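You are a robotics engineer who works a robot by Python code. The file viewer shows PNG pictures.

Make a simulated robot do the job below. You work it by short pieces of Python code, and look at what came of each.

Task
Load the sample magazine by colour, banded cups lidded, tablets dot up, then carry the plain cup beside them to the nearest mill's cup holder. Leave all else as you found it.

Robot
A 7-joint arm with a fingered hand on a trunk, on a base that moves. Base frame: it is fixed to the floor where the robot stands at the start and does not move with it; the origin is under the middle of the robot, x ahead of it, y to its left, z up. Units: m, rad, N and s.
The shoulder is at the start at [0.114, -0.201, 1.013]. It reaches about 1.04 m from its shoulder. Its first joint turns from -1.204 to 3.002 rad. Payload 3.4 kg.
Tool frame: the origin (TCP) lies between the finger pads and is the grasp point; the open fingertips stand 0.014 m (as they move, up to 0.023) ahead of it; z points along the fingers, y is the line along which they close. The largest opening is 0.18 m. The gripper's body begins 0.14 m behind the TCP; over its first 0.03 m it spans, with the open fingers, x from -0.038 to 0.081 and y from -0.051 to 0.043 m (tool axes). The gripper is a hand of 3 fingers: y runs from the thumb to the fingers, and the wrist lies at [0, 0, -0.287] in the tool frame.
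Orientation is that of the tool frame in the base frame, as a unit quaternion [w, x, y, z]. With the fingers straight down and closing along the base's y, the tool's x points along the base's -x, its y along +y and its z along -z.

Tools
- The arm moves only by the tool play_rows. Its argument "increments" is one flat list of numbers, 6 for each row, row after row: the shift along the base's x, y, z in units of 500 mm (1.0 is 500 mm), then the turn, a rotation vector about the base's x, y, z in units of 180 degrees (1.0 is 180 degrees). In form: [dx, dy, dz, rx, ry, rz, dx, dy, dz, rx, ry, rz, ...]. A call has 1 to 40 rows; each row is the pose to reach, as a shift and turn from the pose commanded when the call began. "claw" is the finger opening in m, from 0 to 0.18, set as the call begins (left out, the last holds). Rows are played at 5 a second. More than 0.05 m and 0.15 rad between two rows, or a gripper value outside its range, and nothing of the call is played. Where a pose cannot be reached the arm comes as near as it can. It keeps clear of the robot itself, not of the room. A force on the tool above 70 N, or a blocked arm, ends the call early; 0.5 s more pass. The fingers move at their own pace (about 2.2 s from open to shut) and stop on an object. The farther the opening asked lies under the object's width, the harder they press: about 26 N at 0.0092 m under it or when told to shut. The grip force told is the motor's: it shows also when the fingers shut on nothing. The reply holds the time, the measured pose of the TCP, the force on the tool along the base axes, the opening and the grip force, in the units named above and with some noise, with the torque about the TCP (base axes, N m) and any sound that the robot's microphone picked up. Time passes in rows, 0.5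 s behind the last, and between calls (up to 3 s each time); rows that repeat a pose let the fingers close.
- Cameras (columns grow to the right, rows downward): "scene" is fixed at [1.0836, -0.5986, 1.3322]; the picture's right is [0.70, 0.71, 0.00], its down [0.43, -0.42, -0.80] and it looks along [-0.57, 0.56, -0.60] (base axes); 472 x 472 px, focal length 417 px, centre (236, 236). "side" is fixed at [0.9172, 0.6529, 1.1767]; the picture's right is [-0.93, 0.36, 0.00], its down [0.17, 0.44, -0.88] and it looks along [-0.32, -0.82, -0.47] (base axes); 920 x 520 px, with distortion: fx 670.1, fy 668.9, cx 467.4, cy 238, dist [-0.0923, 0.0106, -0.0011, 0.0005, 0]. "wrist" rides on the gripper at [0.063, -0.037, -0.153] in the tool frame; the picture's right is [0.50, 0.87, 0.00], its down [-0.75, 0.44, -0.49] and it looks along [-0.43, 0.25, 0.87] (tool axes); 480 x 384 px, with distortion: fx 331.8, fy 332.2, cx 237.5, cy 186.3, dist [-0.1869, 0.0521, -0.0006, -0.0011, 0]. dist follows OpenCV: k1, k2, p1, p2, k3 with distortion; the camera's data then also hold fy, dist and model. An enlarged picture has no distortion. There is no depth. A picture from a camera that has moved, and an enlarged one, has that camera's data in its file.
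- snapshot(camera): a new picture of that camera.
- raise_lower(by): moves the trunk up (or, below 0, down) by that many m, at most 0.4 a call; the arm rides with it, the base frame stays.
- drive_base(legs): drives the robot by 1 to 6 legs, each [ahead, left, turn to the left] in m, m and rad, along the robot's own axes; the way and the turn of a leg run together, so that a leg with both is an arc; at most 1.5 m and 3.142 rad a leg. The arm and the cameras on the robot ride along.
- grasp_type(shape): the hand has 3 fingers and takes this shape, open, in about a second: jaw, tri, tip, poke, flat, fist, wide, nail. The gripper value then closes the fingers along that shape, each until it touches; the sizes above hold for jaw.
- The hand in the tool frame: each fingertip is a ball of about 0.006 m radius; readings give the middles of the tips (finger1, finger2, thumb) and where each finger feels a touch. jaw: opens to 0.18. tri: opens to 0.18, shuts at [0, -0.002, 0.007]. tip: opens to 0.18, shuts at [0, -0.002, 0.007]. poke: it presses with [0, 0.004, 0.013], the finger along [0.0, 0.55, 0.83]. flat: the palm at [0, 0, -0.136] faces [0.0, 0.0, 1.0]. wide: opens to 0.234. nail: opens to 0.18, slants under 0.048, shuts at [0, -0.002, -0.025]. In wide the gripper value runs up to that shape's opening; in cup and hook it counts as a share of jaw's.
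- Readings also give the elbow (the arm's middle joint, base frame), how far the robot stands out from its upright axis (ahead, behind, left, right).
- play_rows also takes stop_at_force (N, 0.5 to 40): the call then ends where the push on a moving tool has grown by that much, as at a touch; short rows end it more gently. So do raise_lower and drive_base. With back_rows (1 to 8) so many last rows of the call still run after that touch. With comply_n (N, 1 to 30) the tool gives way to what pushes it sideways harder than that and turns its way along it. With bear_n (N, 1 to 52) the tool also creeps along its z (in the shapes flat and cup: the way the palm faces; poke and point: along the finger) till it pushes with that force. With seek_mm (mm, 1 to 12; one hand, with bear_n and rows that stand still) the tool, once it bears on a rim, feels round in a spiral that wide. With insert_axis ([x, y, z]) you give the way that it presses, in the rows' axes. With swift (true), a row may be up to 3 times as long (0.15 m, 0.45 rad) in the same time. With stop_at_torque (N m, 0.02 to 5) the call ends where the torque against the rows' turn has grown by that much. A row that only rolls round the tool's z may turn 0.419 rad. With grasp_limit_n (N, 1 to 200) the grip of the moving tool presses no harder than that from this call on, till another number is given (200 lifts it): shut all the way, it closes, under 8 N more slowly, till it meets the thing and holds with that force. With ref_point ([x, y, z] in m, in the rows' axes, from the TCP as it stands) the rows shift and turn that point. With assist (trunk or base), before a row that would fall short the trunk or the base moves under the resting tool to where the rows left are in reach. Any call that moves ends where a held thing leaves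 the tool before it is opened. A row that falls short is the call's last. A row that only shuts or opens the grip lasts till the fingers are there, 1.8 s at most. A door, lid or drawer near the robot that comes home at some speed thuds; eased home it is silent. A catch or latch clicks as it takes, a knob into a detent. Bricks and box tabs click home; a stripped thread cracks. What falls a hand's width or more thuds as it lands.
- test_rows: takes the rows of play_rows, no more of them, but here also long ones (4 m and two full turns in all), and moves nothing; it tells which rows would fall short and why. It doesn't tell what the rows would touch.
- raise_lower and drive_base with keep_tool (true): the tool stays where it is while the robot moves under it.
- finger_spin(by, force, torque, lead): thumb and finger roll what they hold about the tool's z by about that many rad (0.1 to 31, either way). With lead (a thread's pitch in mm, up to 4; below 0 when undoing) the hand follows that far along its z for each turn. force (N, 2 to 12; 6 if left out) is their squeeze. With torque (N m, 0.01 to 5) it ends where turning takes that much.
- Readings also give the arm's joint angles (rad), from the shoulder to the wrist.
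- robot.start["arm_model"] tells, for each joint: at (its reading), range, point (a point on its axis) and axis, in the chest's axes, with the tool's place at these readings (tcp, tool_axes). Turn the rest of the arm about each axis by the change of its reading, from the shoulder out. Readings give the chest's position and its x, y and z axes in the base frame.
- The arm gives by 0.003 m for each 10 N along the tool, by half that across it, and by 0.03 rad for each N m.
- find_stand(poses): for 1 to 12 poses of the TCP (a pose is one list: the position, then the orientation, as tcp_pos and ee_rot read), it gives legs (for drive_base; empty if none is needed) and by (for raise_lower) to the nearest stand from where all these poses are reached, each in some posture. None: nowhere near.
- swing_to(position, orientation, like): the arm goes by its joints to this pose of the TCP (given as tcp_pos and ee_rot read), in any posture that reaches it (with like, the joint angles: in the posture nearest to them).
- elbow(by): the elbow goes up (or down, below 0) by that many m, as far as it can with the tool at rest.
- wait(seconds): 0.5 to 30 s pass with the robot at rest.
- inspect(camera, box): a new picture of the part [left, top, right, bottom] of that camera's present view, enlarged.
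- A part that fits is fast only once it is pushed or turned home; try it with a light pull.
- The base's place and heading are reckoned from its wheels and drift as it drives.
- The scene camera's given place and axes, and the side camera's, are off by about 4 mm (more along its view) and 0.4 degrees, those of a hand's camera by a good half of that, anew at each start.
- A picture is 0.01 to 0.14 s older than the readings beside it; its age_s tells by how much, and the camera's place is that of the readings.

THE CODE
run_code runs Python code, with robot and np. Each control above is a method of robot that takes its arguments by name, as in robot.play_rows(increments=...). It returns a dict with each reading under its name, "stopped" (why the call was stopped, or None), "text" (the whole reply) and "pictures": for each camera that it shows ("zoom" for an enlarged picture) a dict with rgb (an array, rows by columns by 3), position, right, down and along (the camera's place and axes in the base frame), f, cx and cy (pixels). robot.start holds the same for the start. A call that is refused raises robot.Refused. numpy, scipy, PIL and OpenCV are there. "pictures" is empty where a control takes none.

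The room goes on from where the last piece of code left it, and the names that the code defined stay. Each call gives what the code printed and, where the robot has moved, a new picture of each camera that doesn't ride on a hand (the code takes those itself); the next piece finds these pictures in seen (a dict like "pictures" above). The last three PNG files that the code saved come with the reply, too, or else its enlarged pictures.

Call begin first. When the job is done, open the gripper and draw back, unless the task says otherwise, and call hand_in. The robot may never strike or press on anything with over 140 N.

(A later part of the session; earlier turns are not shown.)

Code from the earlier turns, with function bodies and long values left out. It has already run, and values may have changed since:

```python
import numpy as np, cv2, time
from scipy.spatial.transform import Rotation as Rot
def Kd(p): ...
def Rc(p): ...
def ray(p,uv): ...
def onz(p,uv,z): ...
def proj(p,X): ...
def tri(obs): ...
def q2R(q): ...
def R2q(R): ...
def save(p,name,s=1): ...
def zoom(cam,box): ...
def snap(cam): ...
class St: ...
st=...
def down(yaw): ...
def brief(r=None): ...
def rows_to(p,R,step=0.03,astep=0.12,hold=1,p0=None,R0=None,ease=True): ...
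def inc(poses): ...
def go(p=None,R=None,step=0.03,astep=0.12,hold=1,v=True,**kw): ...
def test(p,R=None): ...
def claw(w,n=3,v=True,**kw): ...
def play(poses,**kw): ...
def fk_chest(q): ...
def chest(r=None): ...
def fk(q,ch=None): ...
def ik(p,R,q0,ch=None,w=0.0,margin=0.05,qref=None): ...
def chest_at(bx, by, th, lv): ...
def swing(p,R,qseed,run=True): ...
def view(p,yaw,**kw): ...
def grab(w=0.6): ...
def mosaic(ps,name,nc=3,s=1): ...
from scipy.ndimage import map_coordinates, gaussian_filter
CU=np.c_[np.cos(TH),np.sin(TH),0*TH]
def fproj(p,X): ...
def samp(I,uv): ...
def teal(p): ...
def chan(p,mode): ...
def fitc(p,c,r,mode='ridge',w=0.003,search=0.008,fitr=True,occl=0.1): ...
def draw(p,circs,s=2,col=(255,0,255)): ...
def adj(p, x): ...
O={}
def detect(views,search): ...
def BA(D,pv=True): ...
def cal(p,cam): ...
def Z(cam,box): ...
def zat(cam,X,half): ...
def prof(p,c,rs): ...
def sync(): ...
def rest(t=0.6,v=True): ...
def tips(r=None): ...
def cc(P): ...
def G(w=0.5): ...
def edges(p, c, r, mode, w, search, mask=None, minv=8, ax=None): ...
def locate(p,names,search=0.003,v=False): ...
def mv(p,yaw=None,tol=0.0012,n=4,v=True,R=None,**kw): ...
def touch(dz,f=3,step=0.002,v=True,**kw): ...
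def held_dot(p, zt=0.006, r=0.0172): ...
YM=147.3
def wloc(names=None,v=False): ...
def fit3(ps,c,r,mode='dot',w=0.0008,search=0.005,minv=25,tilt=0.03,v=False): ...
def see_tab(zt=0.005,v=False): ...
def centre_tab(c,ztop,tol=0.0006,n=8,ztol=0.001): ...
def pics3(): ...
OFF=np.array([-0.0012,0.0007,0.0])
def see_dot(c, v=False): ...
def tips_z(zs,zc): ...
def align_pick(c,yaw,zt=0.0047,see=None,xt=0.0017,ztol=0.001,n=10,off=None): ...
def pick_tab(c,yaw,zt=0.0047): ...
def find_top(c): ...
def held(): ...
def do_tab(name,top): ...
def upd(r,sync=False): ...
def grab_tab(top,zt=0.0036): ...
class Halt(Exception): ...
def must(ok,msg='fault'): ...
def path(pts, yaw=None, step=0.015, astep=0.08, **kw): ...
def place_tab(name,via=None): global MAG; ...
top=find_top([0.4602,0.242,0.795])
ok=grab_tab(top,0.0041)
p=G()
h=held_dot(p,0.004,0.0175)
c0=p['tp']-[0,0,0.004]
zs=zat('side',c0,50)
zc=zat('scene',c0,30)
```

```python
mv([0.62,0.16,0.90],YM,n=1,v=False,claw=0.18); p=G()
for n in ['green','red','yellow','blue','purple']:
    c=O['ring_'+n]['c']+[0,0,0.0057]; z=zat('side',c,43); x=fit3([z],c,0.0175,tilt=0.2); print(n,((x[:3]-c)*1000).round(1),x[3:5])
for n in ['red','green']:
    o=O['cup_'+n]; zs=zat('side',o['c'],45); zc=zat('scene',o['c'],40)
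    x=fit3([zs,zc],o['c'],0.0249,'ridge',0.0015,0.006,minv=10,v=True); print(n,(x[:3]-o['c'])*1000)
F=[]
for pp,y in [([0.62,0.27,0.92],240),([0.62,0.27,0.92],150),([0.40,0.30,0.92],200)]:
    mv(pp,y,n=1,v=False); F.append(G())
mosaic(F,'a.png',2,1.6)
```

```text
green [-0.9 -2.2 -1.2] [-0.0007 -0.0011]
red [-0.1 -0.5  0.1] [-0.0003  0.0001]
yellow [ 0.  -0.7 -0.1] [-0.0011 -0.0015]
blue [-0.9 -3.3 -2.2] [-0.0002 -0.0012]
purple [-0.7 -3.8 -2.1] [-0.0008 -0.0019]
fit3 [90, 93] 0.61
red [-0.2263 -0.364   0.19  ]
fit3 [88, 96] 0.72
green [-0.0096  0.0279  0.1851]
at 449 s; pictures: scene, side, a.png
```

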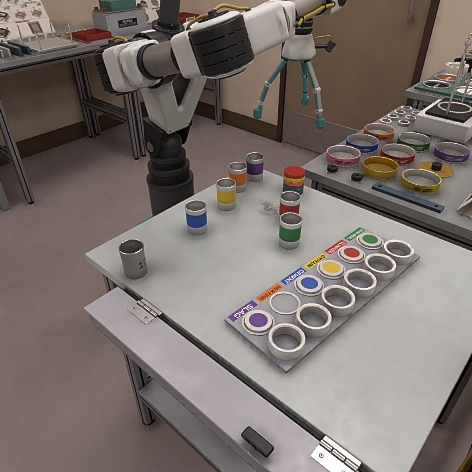

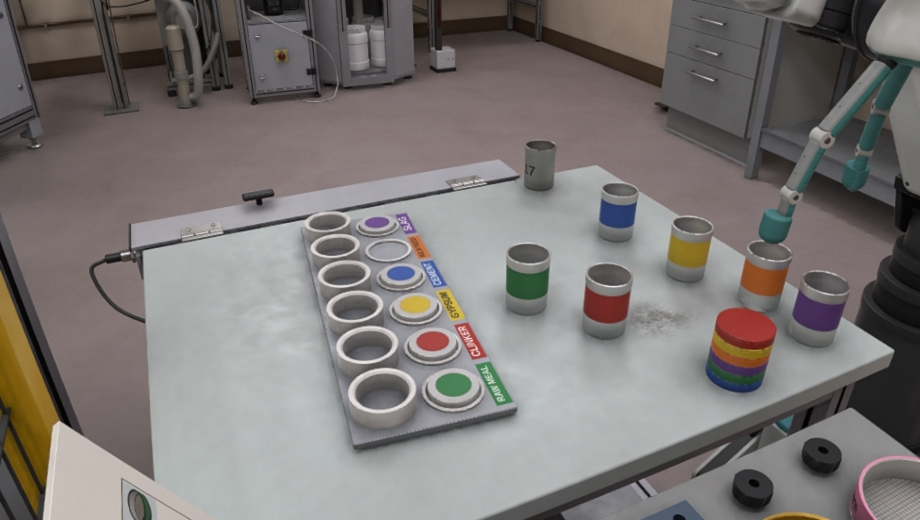

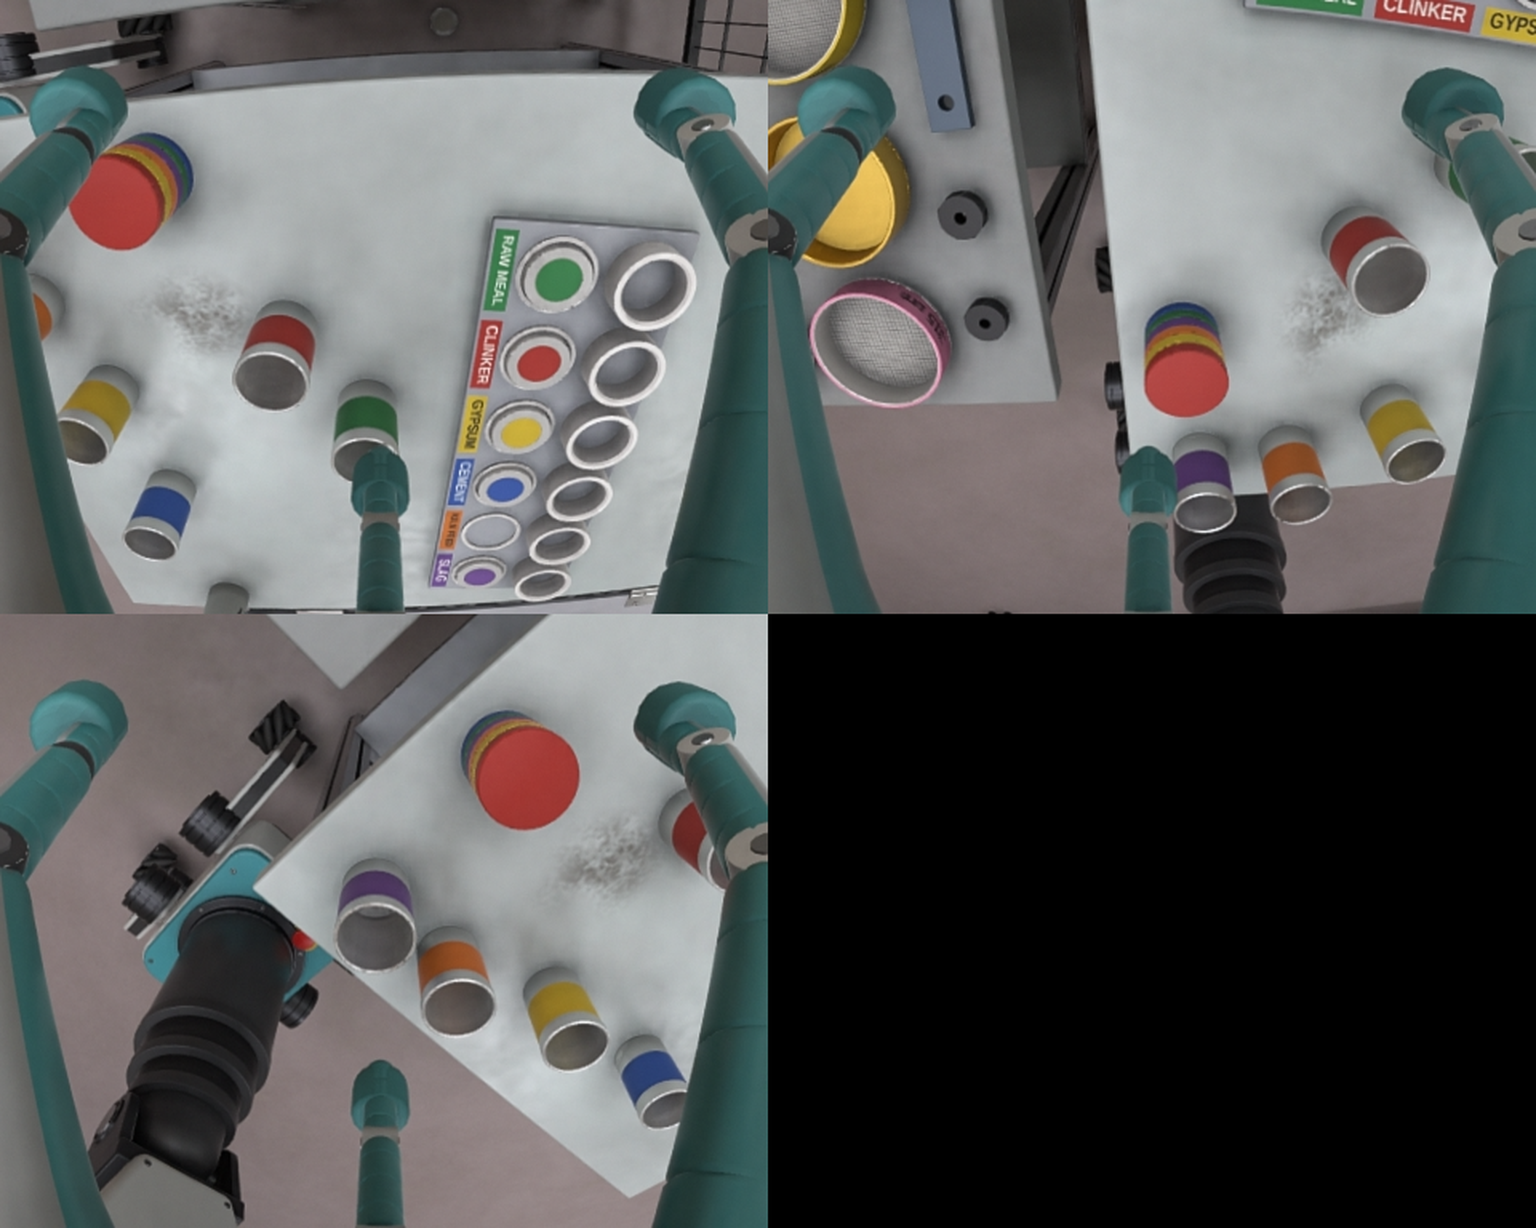

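```python
print(onz(F[0],(277,13),0.008))
F2=[]
mv([0.60,0.285,0.90],240,n=1,v=False); p=G(); F2.append(p); print(st.r['joint angles'])
z=zat('wrist',onz(F[0],(277,13),0.008),40); save(z,'b.png',2); ztab=z
R=Rot.from_euler('x',22,degrees=True)*down(240)
print(test([0.6,0.36,0.92],R))
mv([0.60,0.36,0.92],R=R,n=1,v=True); p=G(); F2.append(p); print(st.r['joint angles'])
mosaic(F2,'a.png',2,2)
```

```text
[0.7346 0.3358 0.008 ]
[2.012, 0.175, -1.473, 1.234, -1.447, 1.745, -1.456]
every row is in reach
fingertips at the last pose, as now bent (base frame): [[0.684, 0.408, 0.932], [0.6, 0.274, 0.878], [0.517, 0.408, 0.932]]
t 453.9 pos [0.6011, 0.36, 0.9195] dp [ 1.1  0.  -0.5] dR [ 0.    -0.    -0.004] F [0.4, 0.4, 0.3] T [-0.01, 0.02, 0.04] gap 0.18 gf 0.1 stop None
[1.902, 0.236, -1.333, 1.314, -1.422, 1.48, -1.435]
at 454 s; pictures: scene, side, b.png, a.png
```

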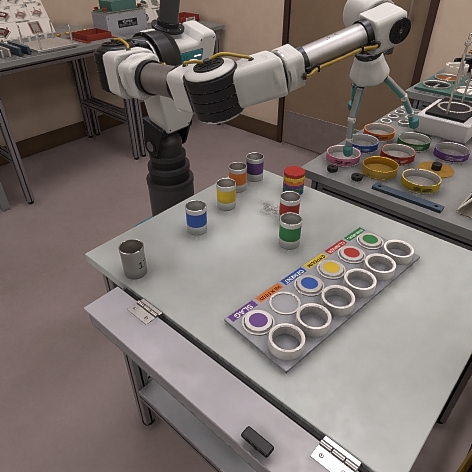

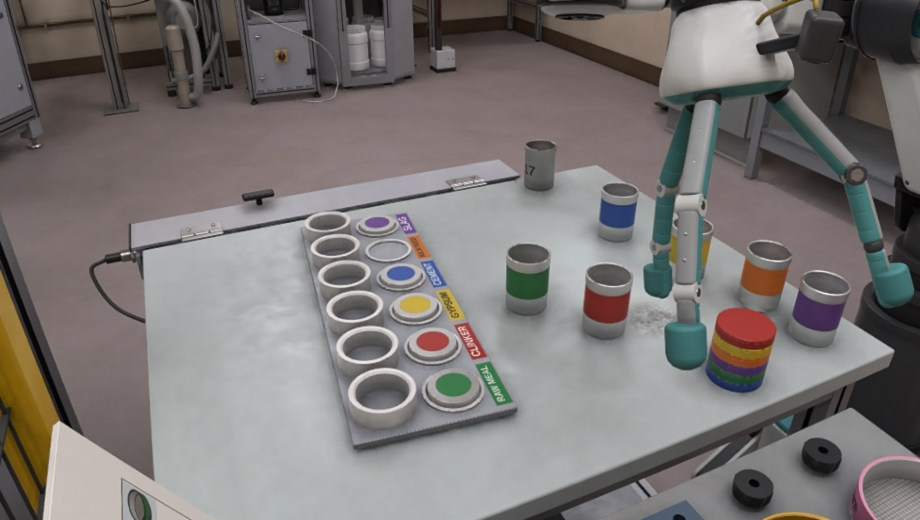

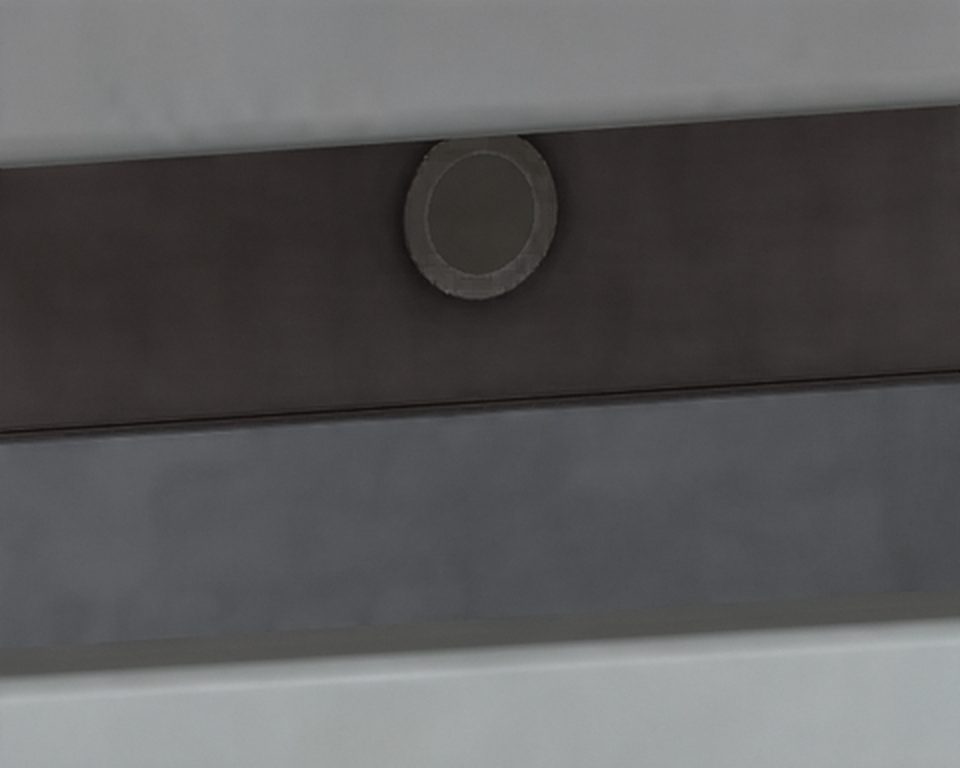

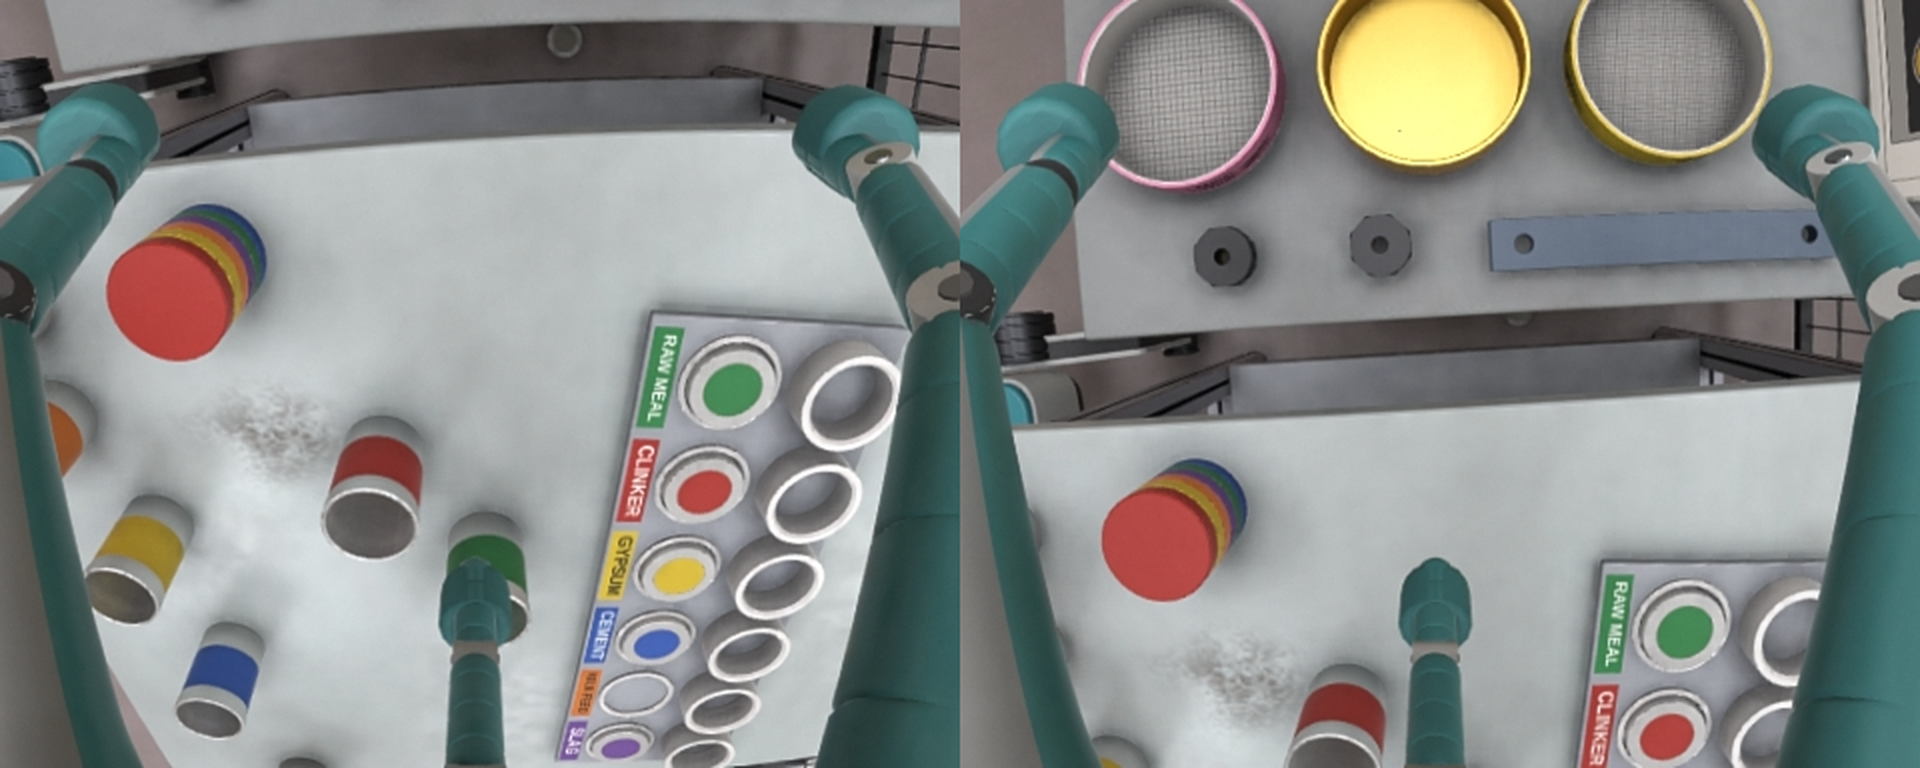

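```python
TAB_FLOOR=np.array([0.7346,0.3358,0.008])
_chan0=chan
def chan(p,mode):
    if isinstance(mode,tuple):   # nearness to the colour found at a 3-D point
        a=p['rgb'].astype(float); uv=fproj(p,np.array(mode[1])+np.vstack([CU*0.012,CU*0.02]))
        ok=samp(teal(p),uv)<0.1; cs=np.array([samp(a[...,k],uv) for k in range(3)]).T[ok]
        sat=cs.max(1)-cs.min(1); col=np.median(cs[sat>0.6*np.percentile(sat,80)],0)
        return -gaussian_filter(np.linalg.norm(a-col,axis=2),0.6)
    return _chan0(p,mode)
mv([0.55,0.26,0.90],200,n=1,v=False); mv([0.47,0.242,0.85],YM,n=2,v=False,claw=0.074)
c=np.array([0.4603,0.2420,0.7865]); p=G(); zs=zat('side',c,45); zc=zat('scene',c,35)
for ps in ([p],[zs],[zc],[p,zs,zc]):
    for r0 in (0.028,0.029):
        print(r0,fit3(ps,c,r0,('col',c),0.0006,0.002,minv=12,v=False))
mosaic([draw(q,[(c,0.0285)],1) for q in (zs,zc)]+[draw(zat('wrist',c,60),[(c,0.0285)],1)],'a.png',3)
```

```text
0.028 [ 0.464   0.2422  0.7968 -0.0678 -0.0041  0.028 ]
0.029 [ 0.4612  0.2423  0.7894 -0.0675 -0.0035  0.029 ]
0.028 [0.461  0.2427 0.7865 0.0058 0.0055 0.0292]
0.029 [0.4634 0.2449 0.7886 0.006  0.0057 0.029 ]
0.028 [ 0.4611  0.2415  0.7863  0.0071 -0.0083  0.0292]
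0.029 [ 0.4639  0.2377  0.7887  0.008  -0.0085  0.029 ]
0.028 [0.4606 0.2423 0.7861 0.0015 0.0034 0.0292]
0.029 [ 0.4605  0.2422  0.7858  0.0028 -0.0062  0.0293]
at 460 s; pictures: scene, side
```

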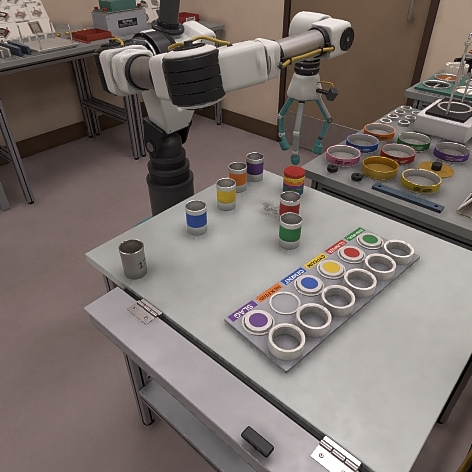

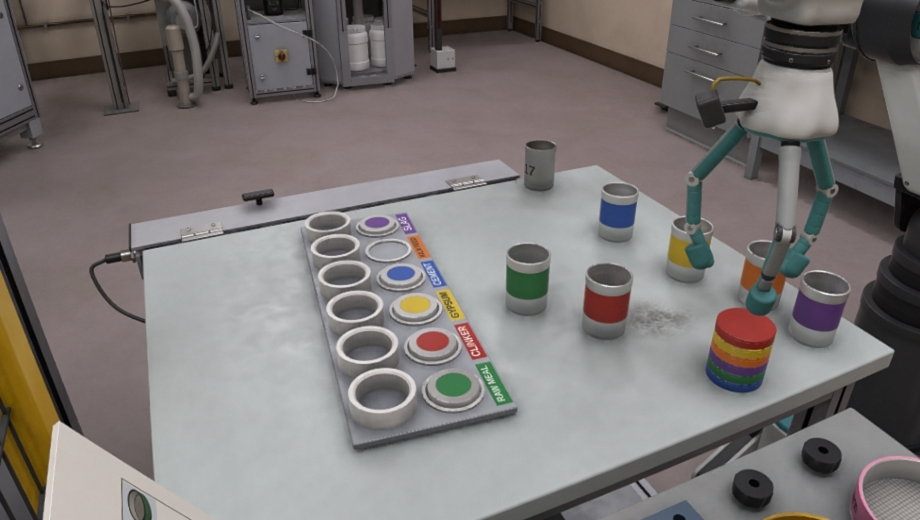

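View /workdir/runs/start0/a.png

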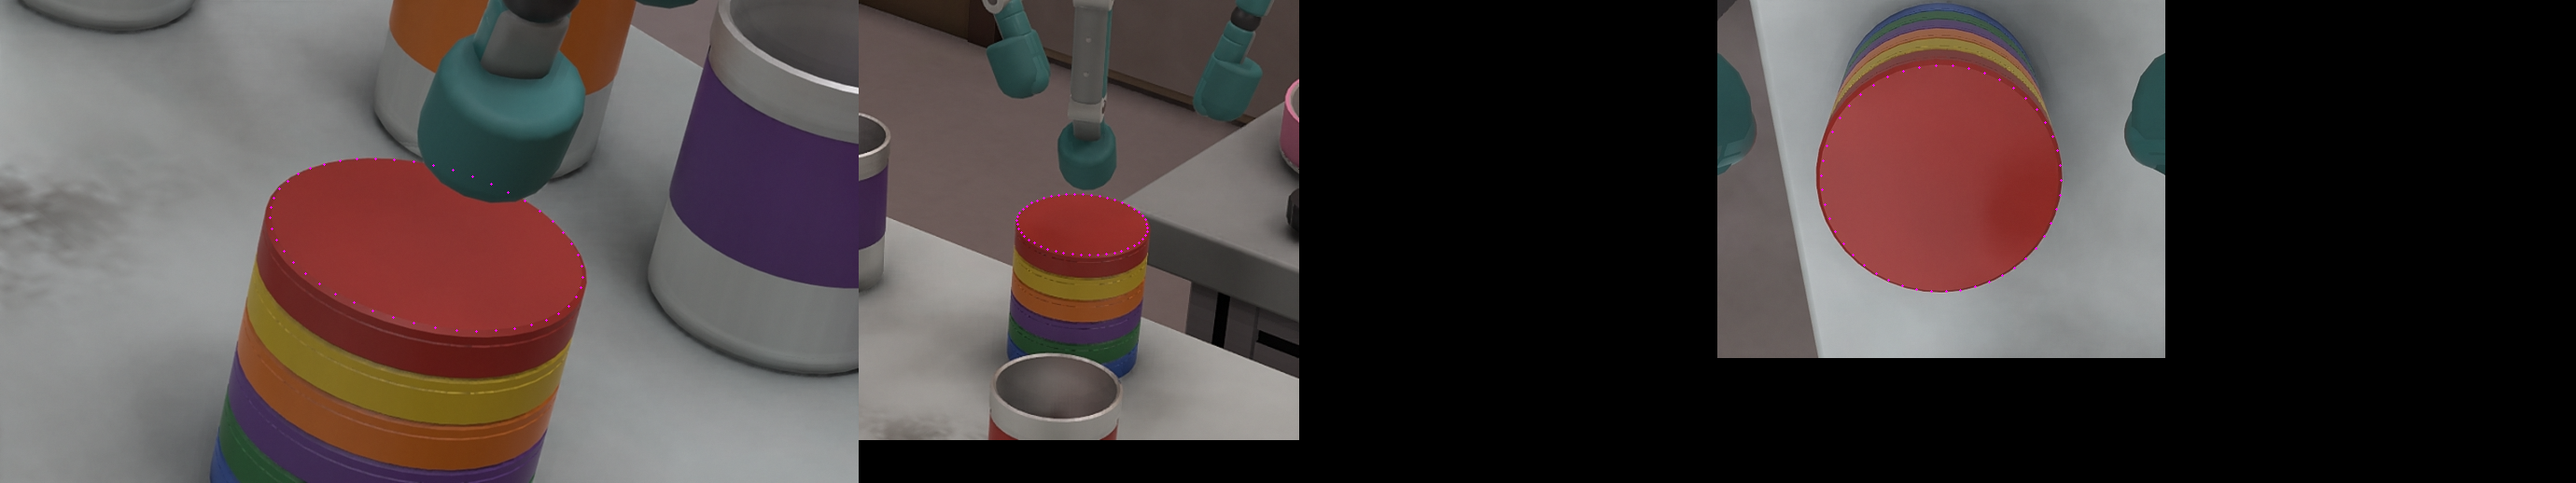

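```python
RL=0.0293
def lidfit(c,p=None,v=False,search=0.004):
    zs=zat('side',c,45); zc=zat('scene',c,35); st.pics=(p if p is not None else zs,zs,zc)
    return fit3([zs,zc],np.array(c),RL,('col',np.array(c)),0.0006,search,minv=12,v=v,tilt=0.03)
def grab_lid(c,yaw,zt=0.002):
    R=down(yaw); tgt=np.array(c)-R.apply(OFF*0.5+[0,0,zt])
    must(mv(np.r_[tgt[:2],max(tgt[2]+0.035,0.84)],yaw,n=1,v=False,claw=0.074))
    must(mv(tgt+[0,0,0.022],yaw,n=3,v=False,step=0.015,tol=0.002))
    r=go(tgt,step=0.005,v=False,stop_at_force=3); must(not r['stopped'],'touched')
    must(mv(tgt,yaw,tol=0.0015,n=5))
    r=claw(0.03,n=7,grasp_limit_n=9)
    r=go(st.p+[0,0,0.022],step=0.004)
    p=G(); x=lidfit(p['tp']-[0,0,zt],p,v=True)
    print('lid in tool',p['tR'].inv().apply(x[:3]-p['tp']),x[3:],held()); pics3(); save(st.pics[1],'c.png')
    return x
LID0=np.array([0.4603,0.2420,0.7863])
x=grab_lid(LID0,YM)
```

```text
t 465.3 pos [0.461, 0.2416, 0.7892] dp [ 0.  -0.4  0.9] dR [-0.001 -0.004  0.001] F [0.8, 0.5, 0.5] T [0.0, 0.01, 0.0] gap 0.0745 gf 0.0 stop None
t 467.5 pos [0.4609, 0.2416, 0.7891] dp [-0.1 -0.4  0.8] dR [-0.001 -0.004  0.001] F [-0.4, 0.2, 0.1] T [0.0, 0.01, 0.0] gap 0.0539 gf 9.0 stop None touch: [[0.0248, 0.0151, 0.0068], [-0.0257, 0.0152, 0.0071], [0.0004, -0.0279, 0.0063]]
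t 469.7 pos [0.4604, 0.2414, 0.811] dp [-0.6 -0.6  0.7] dR [-0.002  0.009  0.001] F [1.0, -0.2, -0.4] T [0.0, -0.02, 0.03] gap 0.0539 gf 8.8 stop None touch: [[0.0245, 0.0162, 0.0068], [-0.0246, 0.0148, 0.0071], [-0.0001, -0.0278, 0.007]]
fit3 [47, 38] 0.53
lid in tool [0.0008 0.0016 0.0021] [ 0.0169 -0.0154  0.0294] 3
at 470 s; pictures: scene, side, a.png, c.png
```

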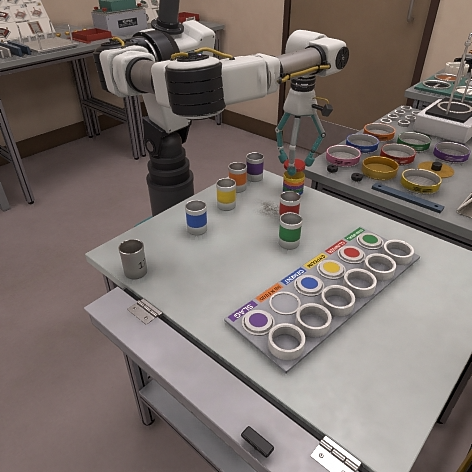

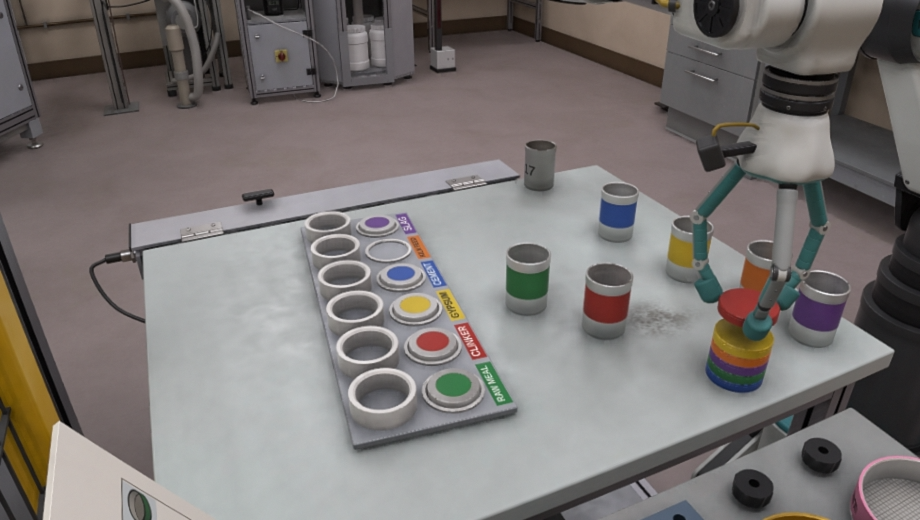

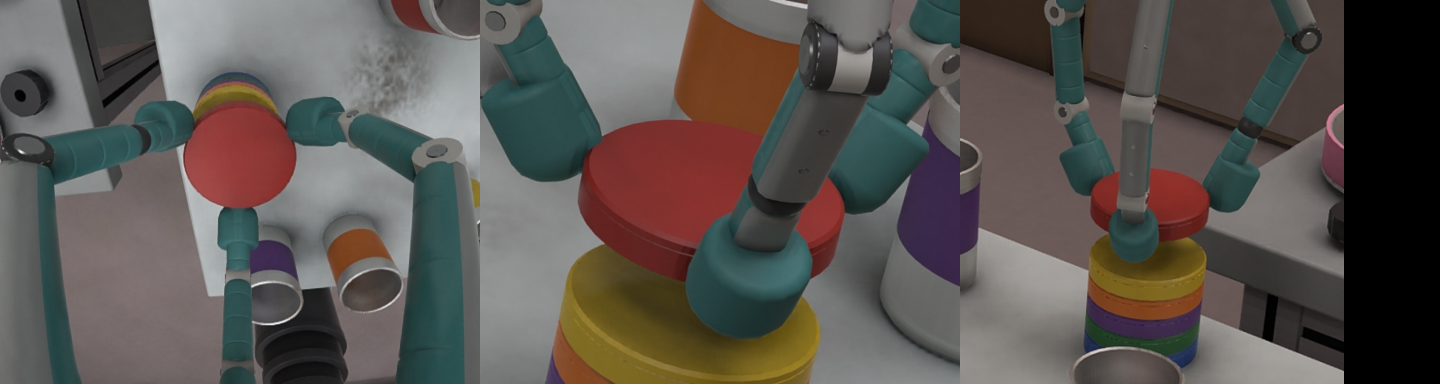

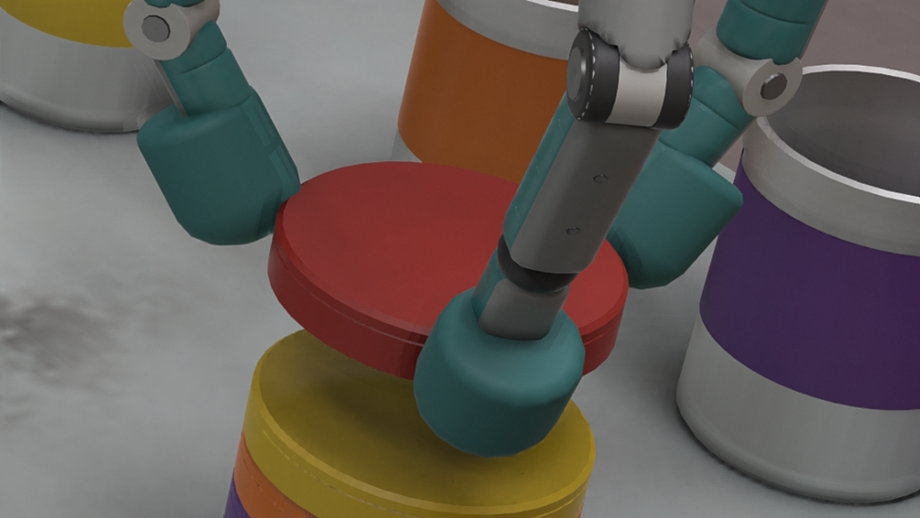

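```python
def cupfit(n,v=False):
    o=O['cup_'+n]; zs=zat('side',o['c'],45); zc=zat('scene',o['c'],35)
    return fit3([zs,zc],o['c'],0.0249,'ridge',0.0015,0.004,minv=10,v=v)
def centre_lid(c,ztop,zt=0.002,tol=0.0007,n=8):
    for i in range(n):
        p=G(); x=lidfit(p['tp']-[0,0,zt],p); e=np.r_[c[:2],ztop]-x[:3]; zt=p['tp'][2]-x[2]
        print(' lid err',np.round(-e*1000,1),'tilt',x[3:5].round(3),'F',st.r['force'],'tool',(p['tR'].inv().apply(x[:3]-p['tp'])*1000).round(1))
        if np.linalg.norm(e[:2])<tol and abs(e[2])<0.002: return True
        k=0.8 if i==0 else 0.5
        r=go(st.p+np.r_[k*e[:2],e[2]*(1 if abs(e[2])>0.002 else k)],v=False,step=0.004,stop_at_force=4)
        if r['stopped']: brief(r)
    return False
O['cup_red']['c']=O['cup_red']['c']+[-0.0002,-0.0004,0]
c=O['cup_red']['c']
path([[0.47,0.23,0.83],[c[0],c[1],0.83]],YM); must(mv([c[0],c[1],0.813],YM,n=2,step=0.008))
ok=centre_lid(c,0.8075); print(ok)
if ok:
    r=touch(-0.016,f=3,step=0.001); p=G(); x=lidfit(p['tp']-[0,0,0.002],p); print((x[:3]-c)*1000,x[3:],st.r['force'])
pics3(); save(st.pics[1],'c.png')
```

```text
t 475.3 pos [0.5454, 0.1188, 0.8134] dp [-0.2  1.1  0.4] dR [ 0.004 -0.001  0.001] F [-0.6, 0.5, 0.2] T [0.0, -0.02, 0.02] gap 0.0539 gf 8.9 stop None touch: [[0.0246, 0.0158, 0.0074], [-0.0248, 0.016, 0.0073], [-0.0001, -0.0279, 0.0073]]
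 lid err [-0.5 -0.9  3. ] tilt [0.01  0.001] F [-0.3, -0.2, 0.4] tool [0.9 1.7 2.9]
 lid err [-0.4 -0.6 -0.1] tilt [0.011 0.002] F [-0.2, -0.2, 0.6] tool [0.7 0.9 2.4]
 lid err [-0.1  0.9  0.9] tilt [0.012 0.002] F [0.8, 0.3, -0.2] tool [0.7 0.5 1.8]
 lid err [ 0.3 -0.7  0.6] tilt [0.011 0.002] F [0.6, 0.1, -0.3] tool [-0.5  1.3  2.8]
 lid err [-0.6  0.4  0.3] tilt [0.013 0.002] F [0.4, 0.2, -0.4] tool [0.5 1.8 2.7]
 lid err [ 0.  -0.2 -0.1] tilt [ 0.013 -0.009] F [-0.1, 0.3, 0.0] tool [0.9 2.  2.9]
True
  >> 485.3 heard: snap
t 485.3 pos [0.5459, 0.1184, 0.7978] dp [-0.6 -0.1  0. ] dR [ 0.002 -0.001 -0.001] F [-0.5, 0.4, 1.9] T [-0.07, 0.0, -0.04] gap 0.0537 gf 8.8 stop stopped in row 15: the force on the tool changed by as much as was asked; the commanded pose now lies on the row's line, as far along as the tool got touch: [[0.0249, 0.0144, 0.0074], [-0.0254, 0.0159, 0.007], [0.0003, -0.0287, 0.0069]] heard: snap
[ 0.1952 -0.606   2.558 ] [ 0.0065 -0.0043  0.0296] [-1.6, 0.3, 2.5]
at 486 s; pictures: scene, side, a.png, c.png
```

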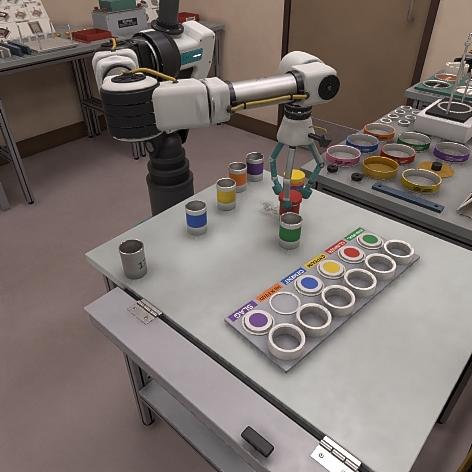

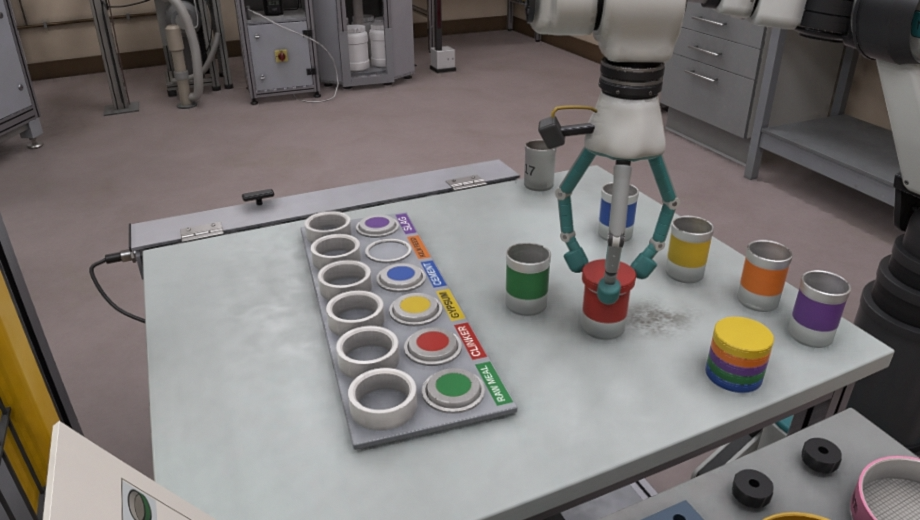

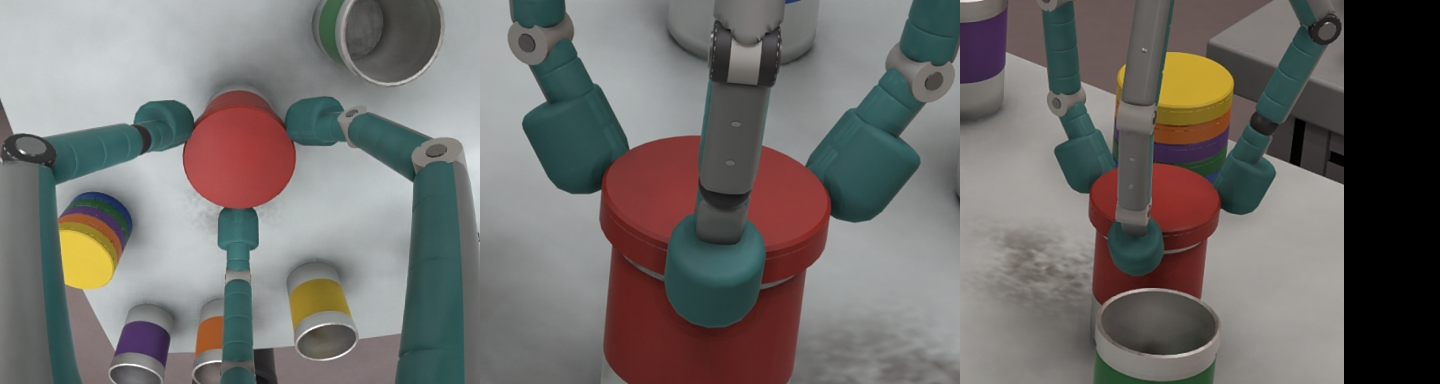

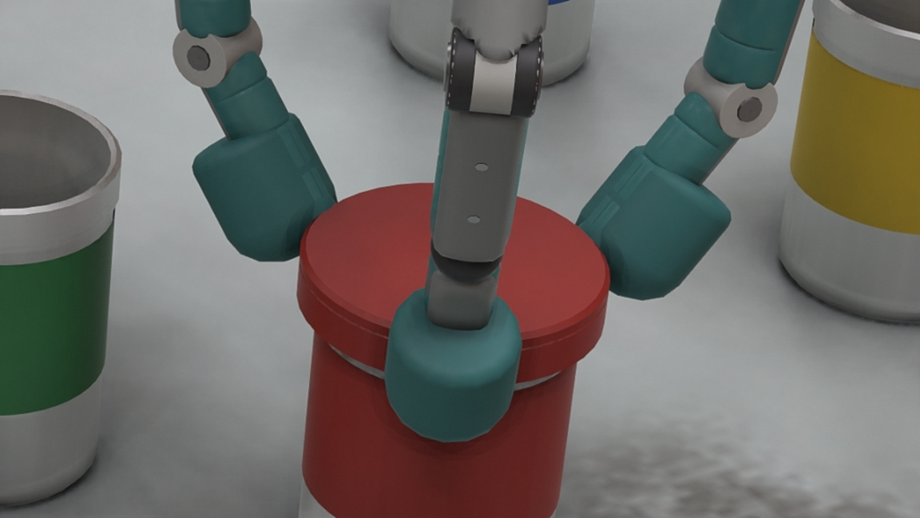

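```python
z0=zat('side',c-[0,0,0.035],55)
go(st.p+[0,0,0.007],step=0.002); rest(1.0)
z1=zat('side',c-[0,0,0.035],55)
r=touch(-0.011,f=3,step=0.001)
mosaic([z0['rgb'][:,200:720],z1['rgb'][:,200:720]],'a.png',2)
claw(0.072,n=5); go(st.p+[0,0,0.04],step=0.01)
```

```text
t 487.2 pos [0.5458, 0.1202, 0.8062] dp [-0.7  1.7  1.4] dR [ 0.002 -0.001  0.001] F [-0.7, -0.1, -2.5] T [0.0, 0.0, 0.01] gap 0.0536 gf 9.5 stop None touch: [[0.025, 0.0154, 0.0067], [-0.0243, 0.0148, 0.0066], [0.0, -0.0285, 0.0068]]
t 488.2 pos [0.5457, 0.1204, 0.8063] dp [-0.8  1.9  1.5] dR [ 0.002 -0.001  0.001] F [-0.3, -0.2, -2.3] T [0.0, 0.02, -0.02] gap 0.0536 gf 8.6 stop None touch: [[0.025, 0.0152, 0.0071], [-0.025, 0.0154, 0.0064], [0.0001, -0.0275, 0.0077]]
t 490.7 pos [0.5448, 0.1183, 0.7974] dp [-1.7 -0.2  0. ] dR [ 0.002 -0.001 -0.001] F [0.1, 0.5, 1.0] T [0.03, -0.02, 0.0] gap 0.054 gf 9.0 stop stopped in row 10: the force on the tool changed by as much as was asked; the commanded pose now lies on the row's line, as far along as the tool got touch: [[0.0254, 0.0166, 0.0063], [-0.0254, 0.0163, 0.0071], [-0.0004, -0.0286, 0.0072]]
t 492.7 pos [0.545, 0.1181, 0.797] dp [-1.5 -0.4 -0.4] dR [ 0.002 -0.001  0.001] F [0.2, -0.2, 0.7] T [0.01, 0.01, -0.04] gap 0.0718 gf 0.0 stop None
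t 494.4 pos [0.5468, 0.1188, 0.8369] dp [ 0.3  0.3 -0.5] dR [ 0.002 -0.001 -0.001] F [-0.6, 0.7, -0.8] T [0.0, 0.02, -0.01] gap 0.0718 gf 0.0 stop None
at 494 s; pictures: scene, side, a.png
```

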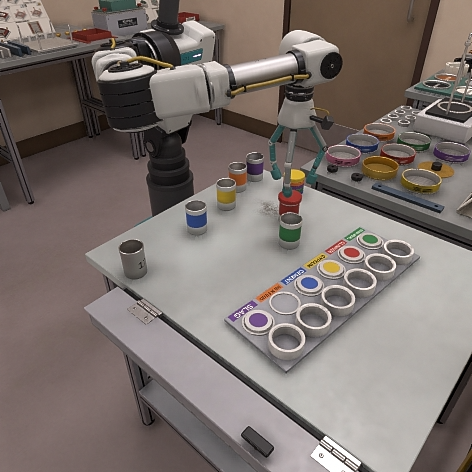

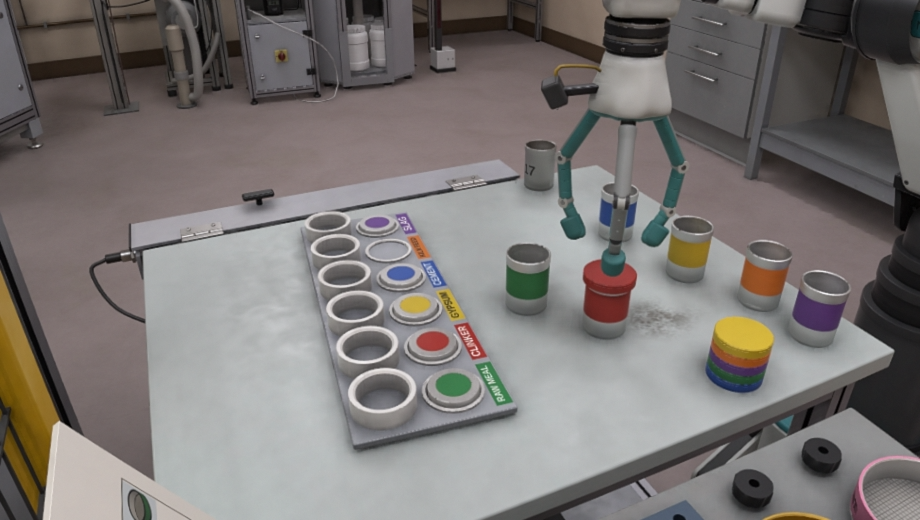

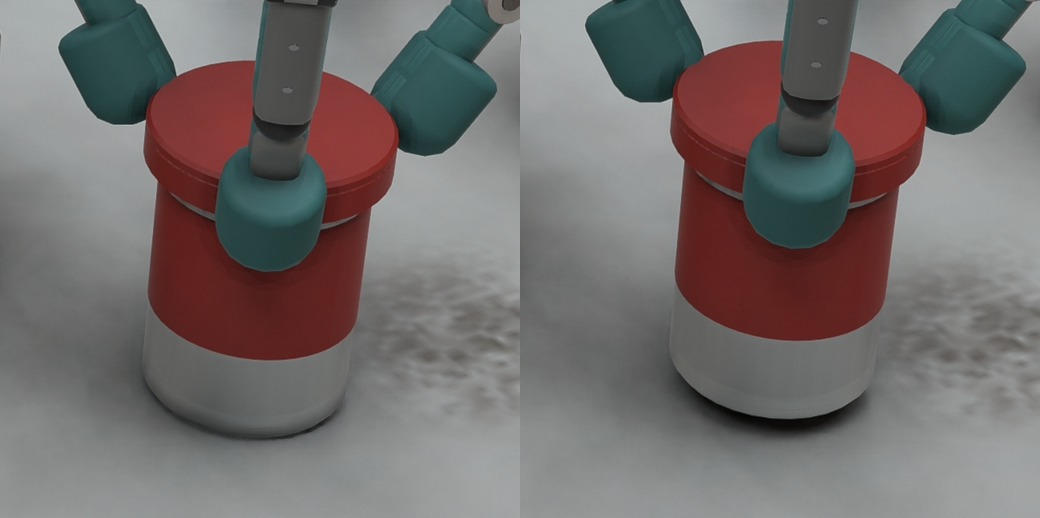

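```python
def put_lid(n,yaw):
    c=O['cup_'+n]['c']
    path([[st.p[0],st.p[1],0.835],[c[0],c[1],0.835]],yaw,step=0.018); must(held()==3,'lost')
    must(mv([c[0],c[1],0.814],yaw,n=2,step=0.008,v=False))
    ok=centre_lid(c,0.8075,tol=0.0008); pics3()
    must(ok,'centre')
    k=len(st.log)
    r=touch(-0.017,f=3,step=0.001,v=False)
    snapd=any('snap' in l['text'] for l in st.log[k:])
    p=G(); x=lidfit(p['tp']-[0,0,0.002],p); print('seated',((x[:3]-c)*1000).round(1),x[3:],st.r['force'],'snap',snapd); pics3()
    must(snapd,'no snap')
    go(st.p+[0,0,0.006],step=0.002,v=False); r=rest(1.0,v=False); print('pull',r['force'])
    touch(-0.011,f=3,step=0.001,v=False)
    claw(0.070,n=5,v=False); go(st.p+[0,0,0.045],step=0.01,v=False)
def next_lid(i):
    c=LID0-[0,0,0.0109*i]; x=lidfit(c,v=True); print('stack top',((x[:3]-c)*1000).round(1),x[3:]); 
    must(np.linalg.norm(x[:3]-c)<0.004,'stack')
    return np.r_[x[:2],c[2]]
mv([0.56,0.2,0.85],YM,n=1,v=False)
c=next_lid(1); grab_lid(c,YM); put_lid('yellow',YM)
```

```text
fit3 [96, 96] 0.73
stack top [ 0.2 -0.  -0.7] [ 0.0068 -0.0043  0.0294]
t 501.9 pos [0.4611, 0.2433, 0.7779] dp [-0.1  1.3  0.5] dR [-0.    -0.    -0.001] F [0.8, 0.3, -0.6] T [-0.04, 0.01, -0.01] gap 0.0735 gf 0.1 stop None
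t 504.0 pos [0.4611, 0.2433, 0.7779] dp [-0.1  1.3  0.5] dR [-0.    -0.    -0.001] F [-0.5, 0.8, -0.2] T [-0.02, 0.0, -0.01] gap 0.0542 gf 9.2 stop None touch: [[0.0252, 0.0155, 0.007], [-0.025, 0.0161, 0.0067], [-0.0004, -0.0278, 0.0072]]
t 506.0 pos [0.4632, 0.2435, 0.7988] dp [ 2.   1.5 -0.6] dR [-0.    -0.     0.001] F [-0.2, -0.3, 0.2] T [-0.02, -0.01, 0.0] gap 0.0542 gf 9.2 stop None touch: [[0.025, 0.0161, 0.0073], [-0.0248, 0.0165, 0.0071], [0.0002, -0.0264, 0.0069]]
fit3 [51, 49] 0.59
lid in tool [-0.0013  0.004   0.0016] [ 0.0028 -0.0185  0.0295] 3
 lid err [-1.3 -2.7  4.5] tilt [0.013 0.003] F [0.2, -0.3, 0.7] tool [-0.4  2.4  2.6]
 lid err [-0.5 -0.2 -0.7] tilt [0.017 0.007] F [0.1, -0.2, -0.6] tool [0.7 2.2 1.9]
  >> 517.9 heard: snap
seated [-0.5 -0.2  2.5] [0.0079 0.0021 0.0295] [0.7, -0.7, 0.7] snap True
pull [0.1, -0.3, -2.7]
at 526 s; pictures: scene, side, c.png, a.png
```

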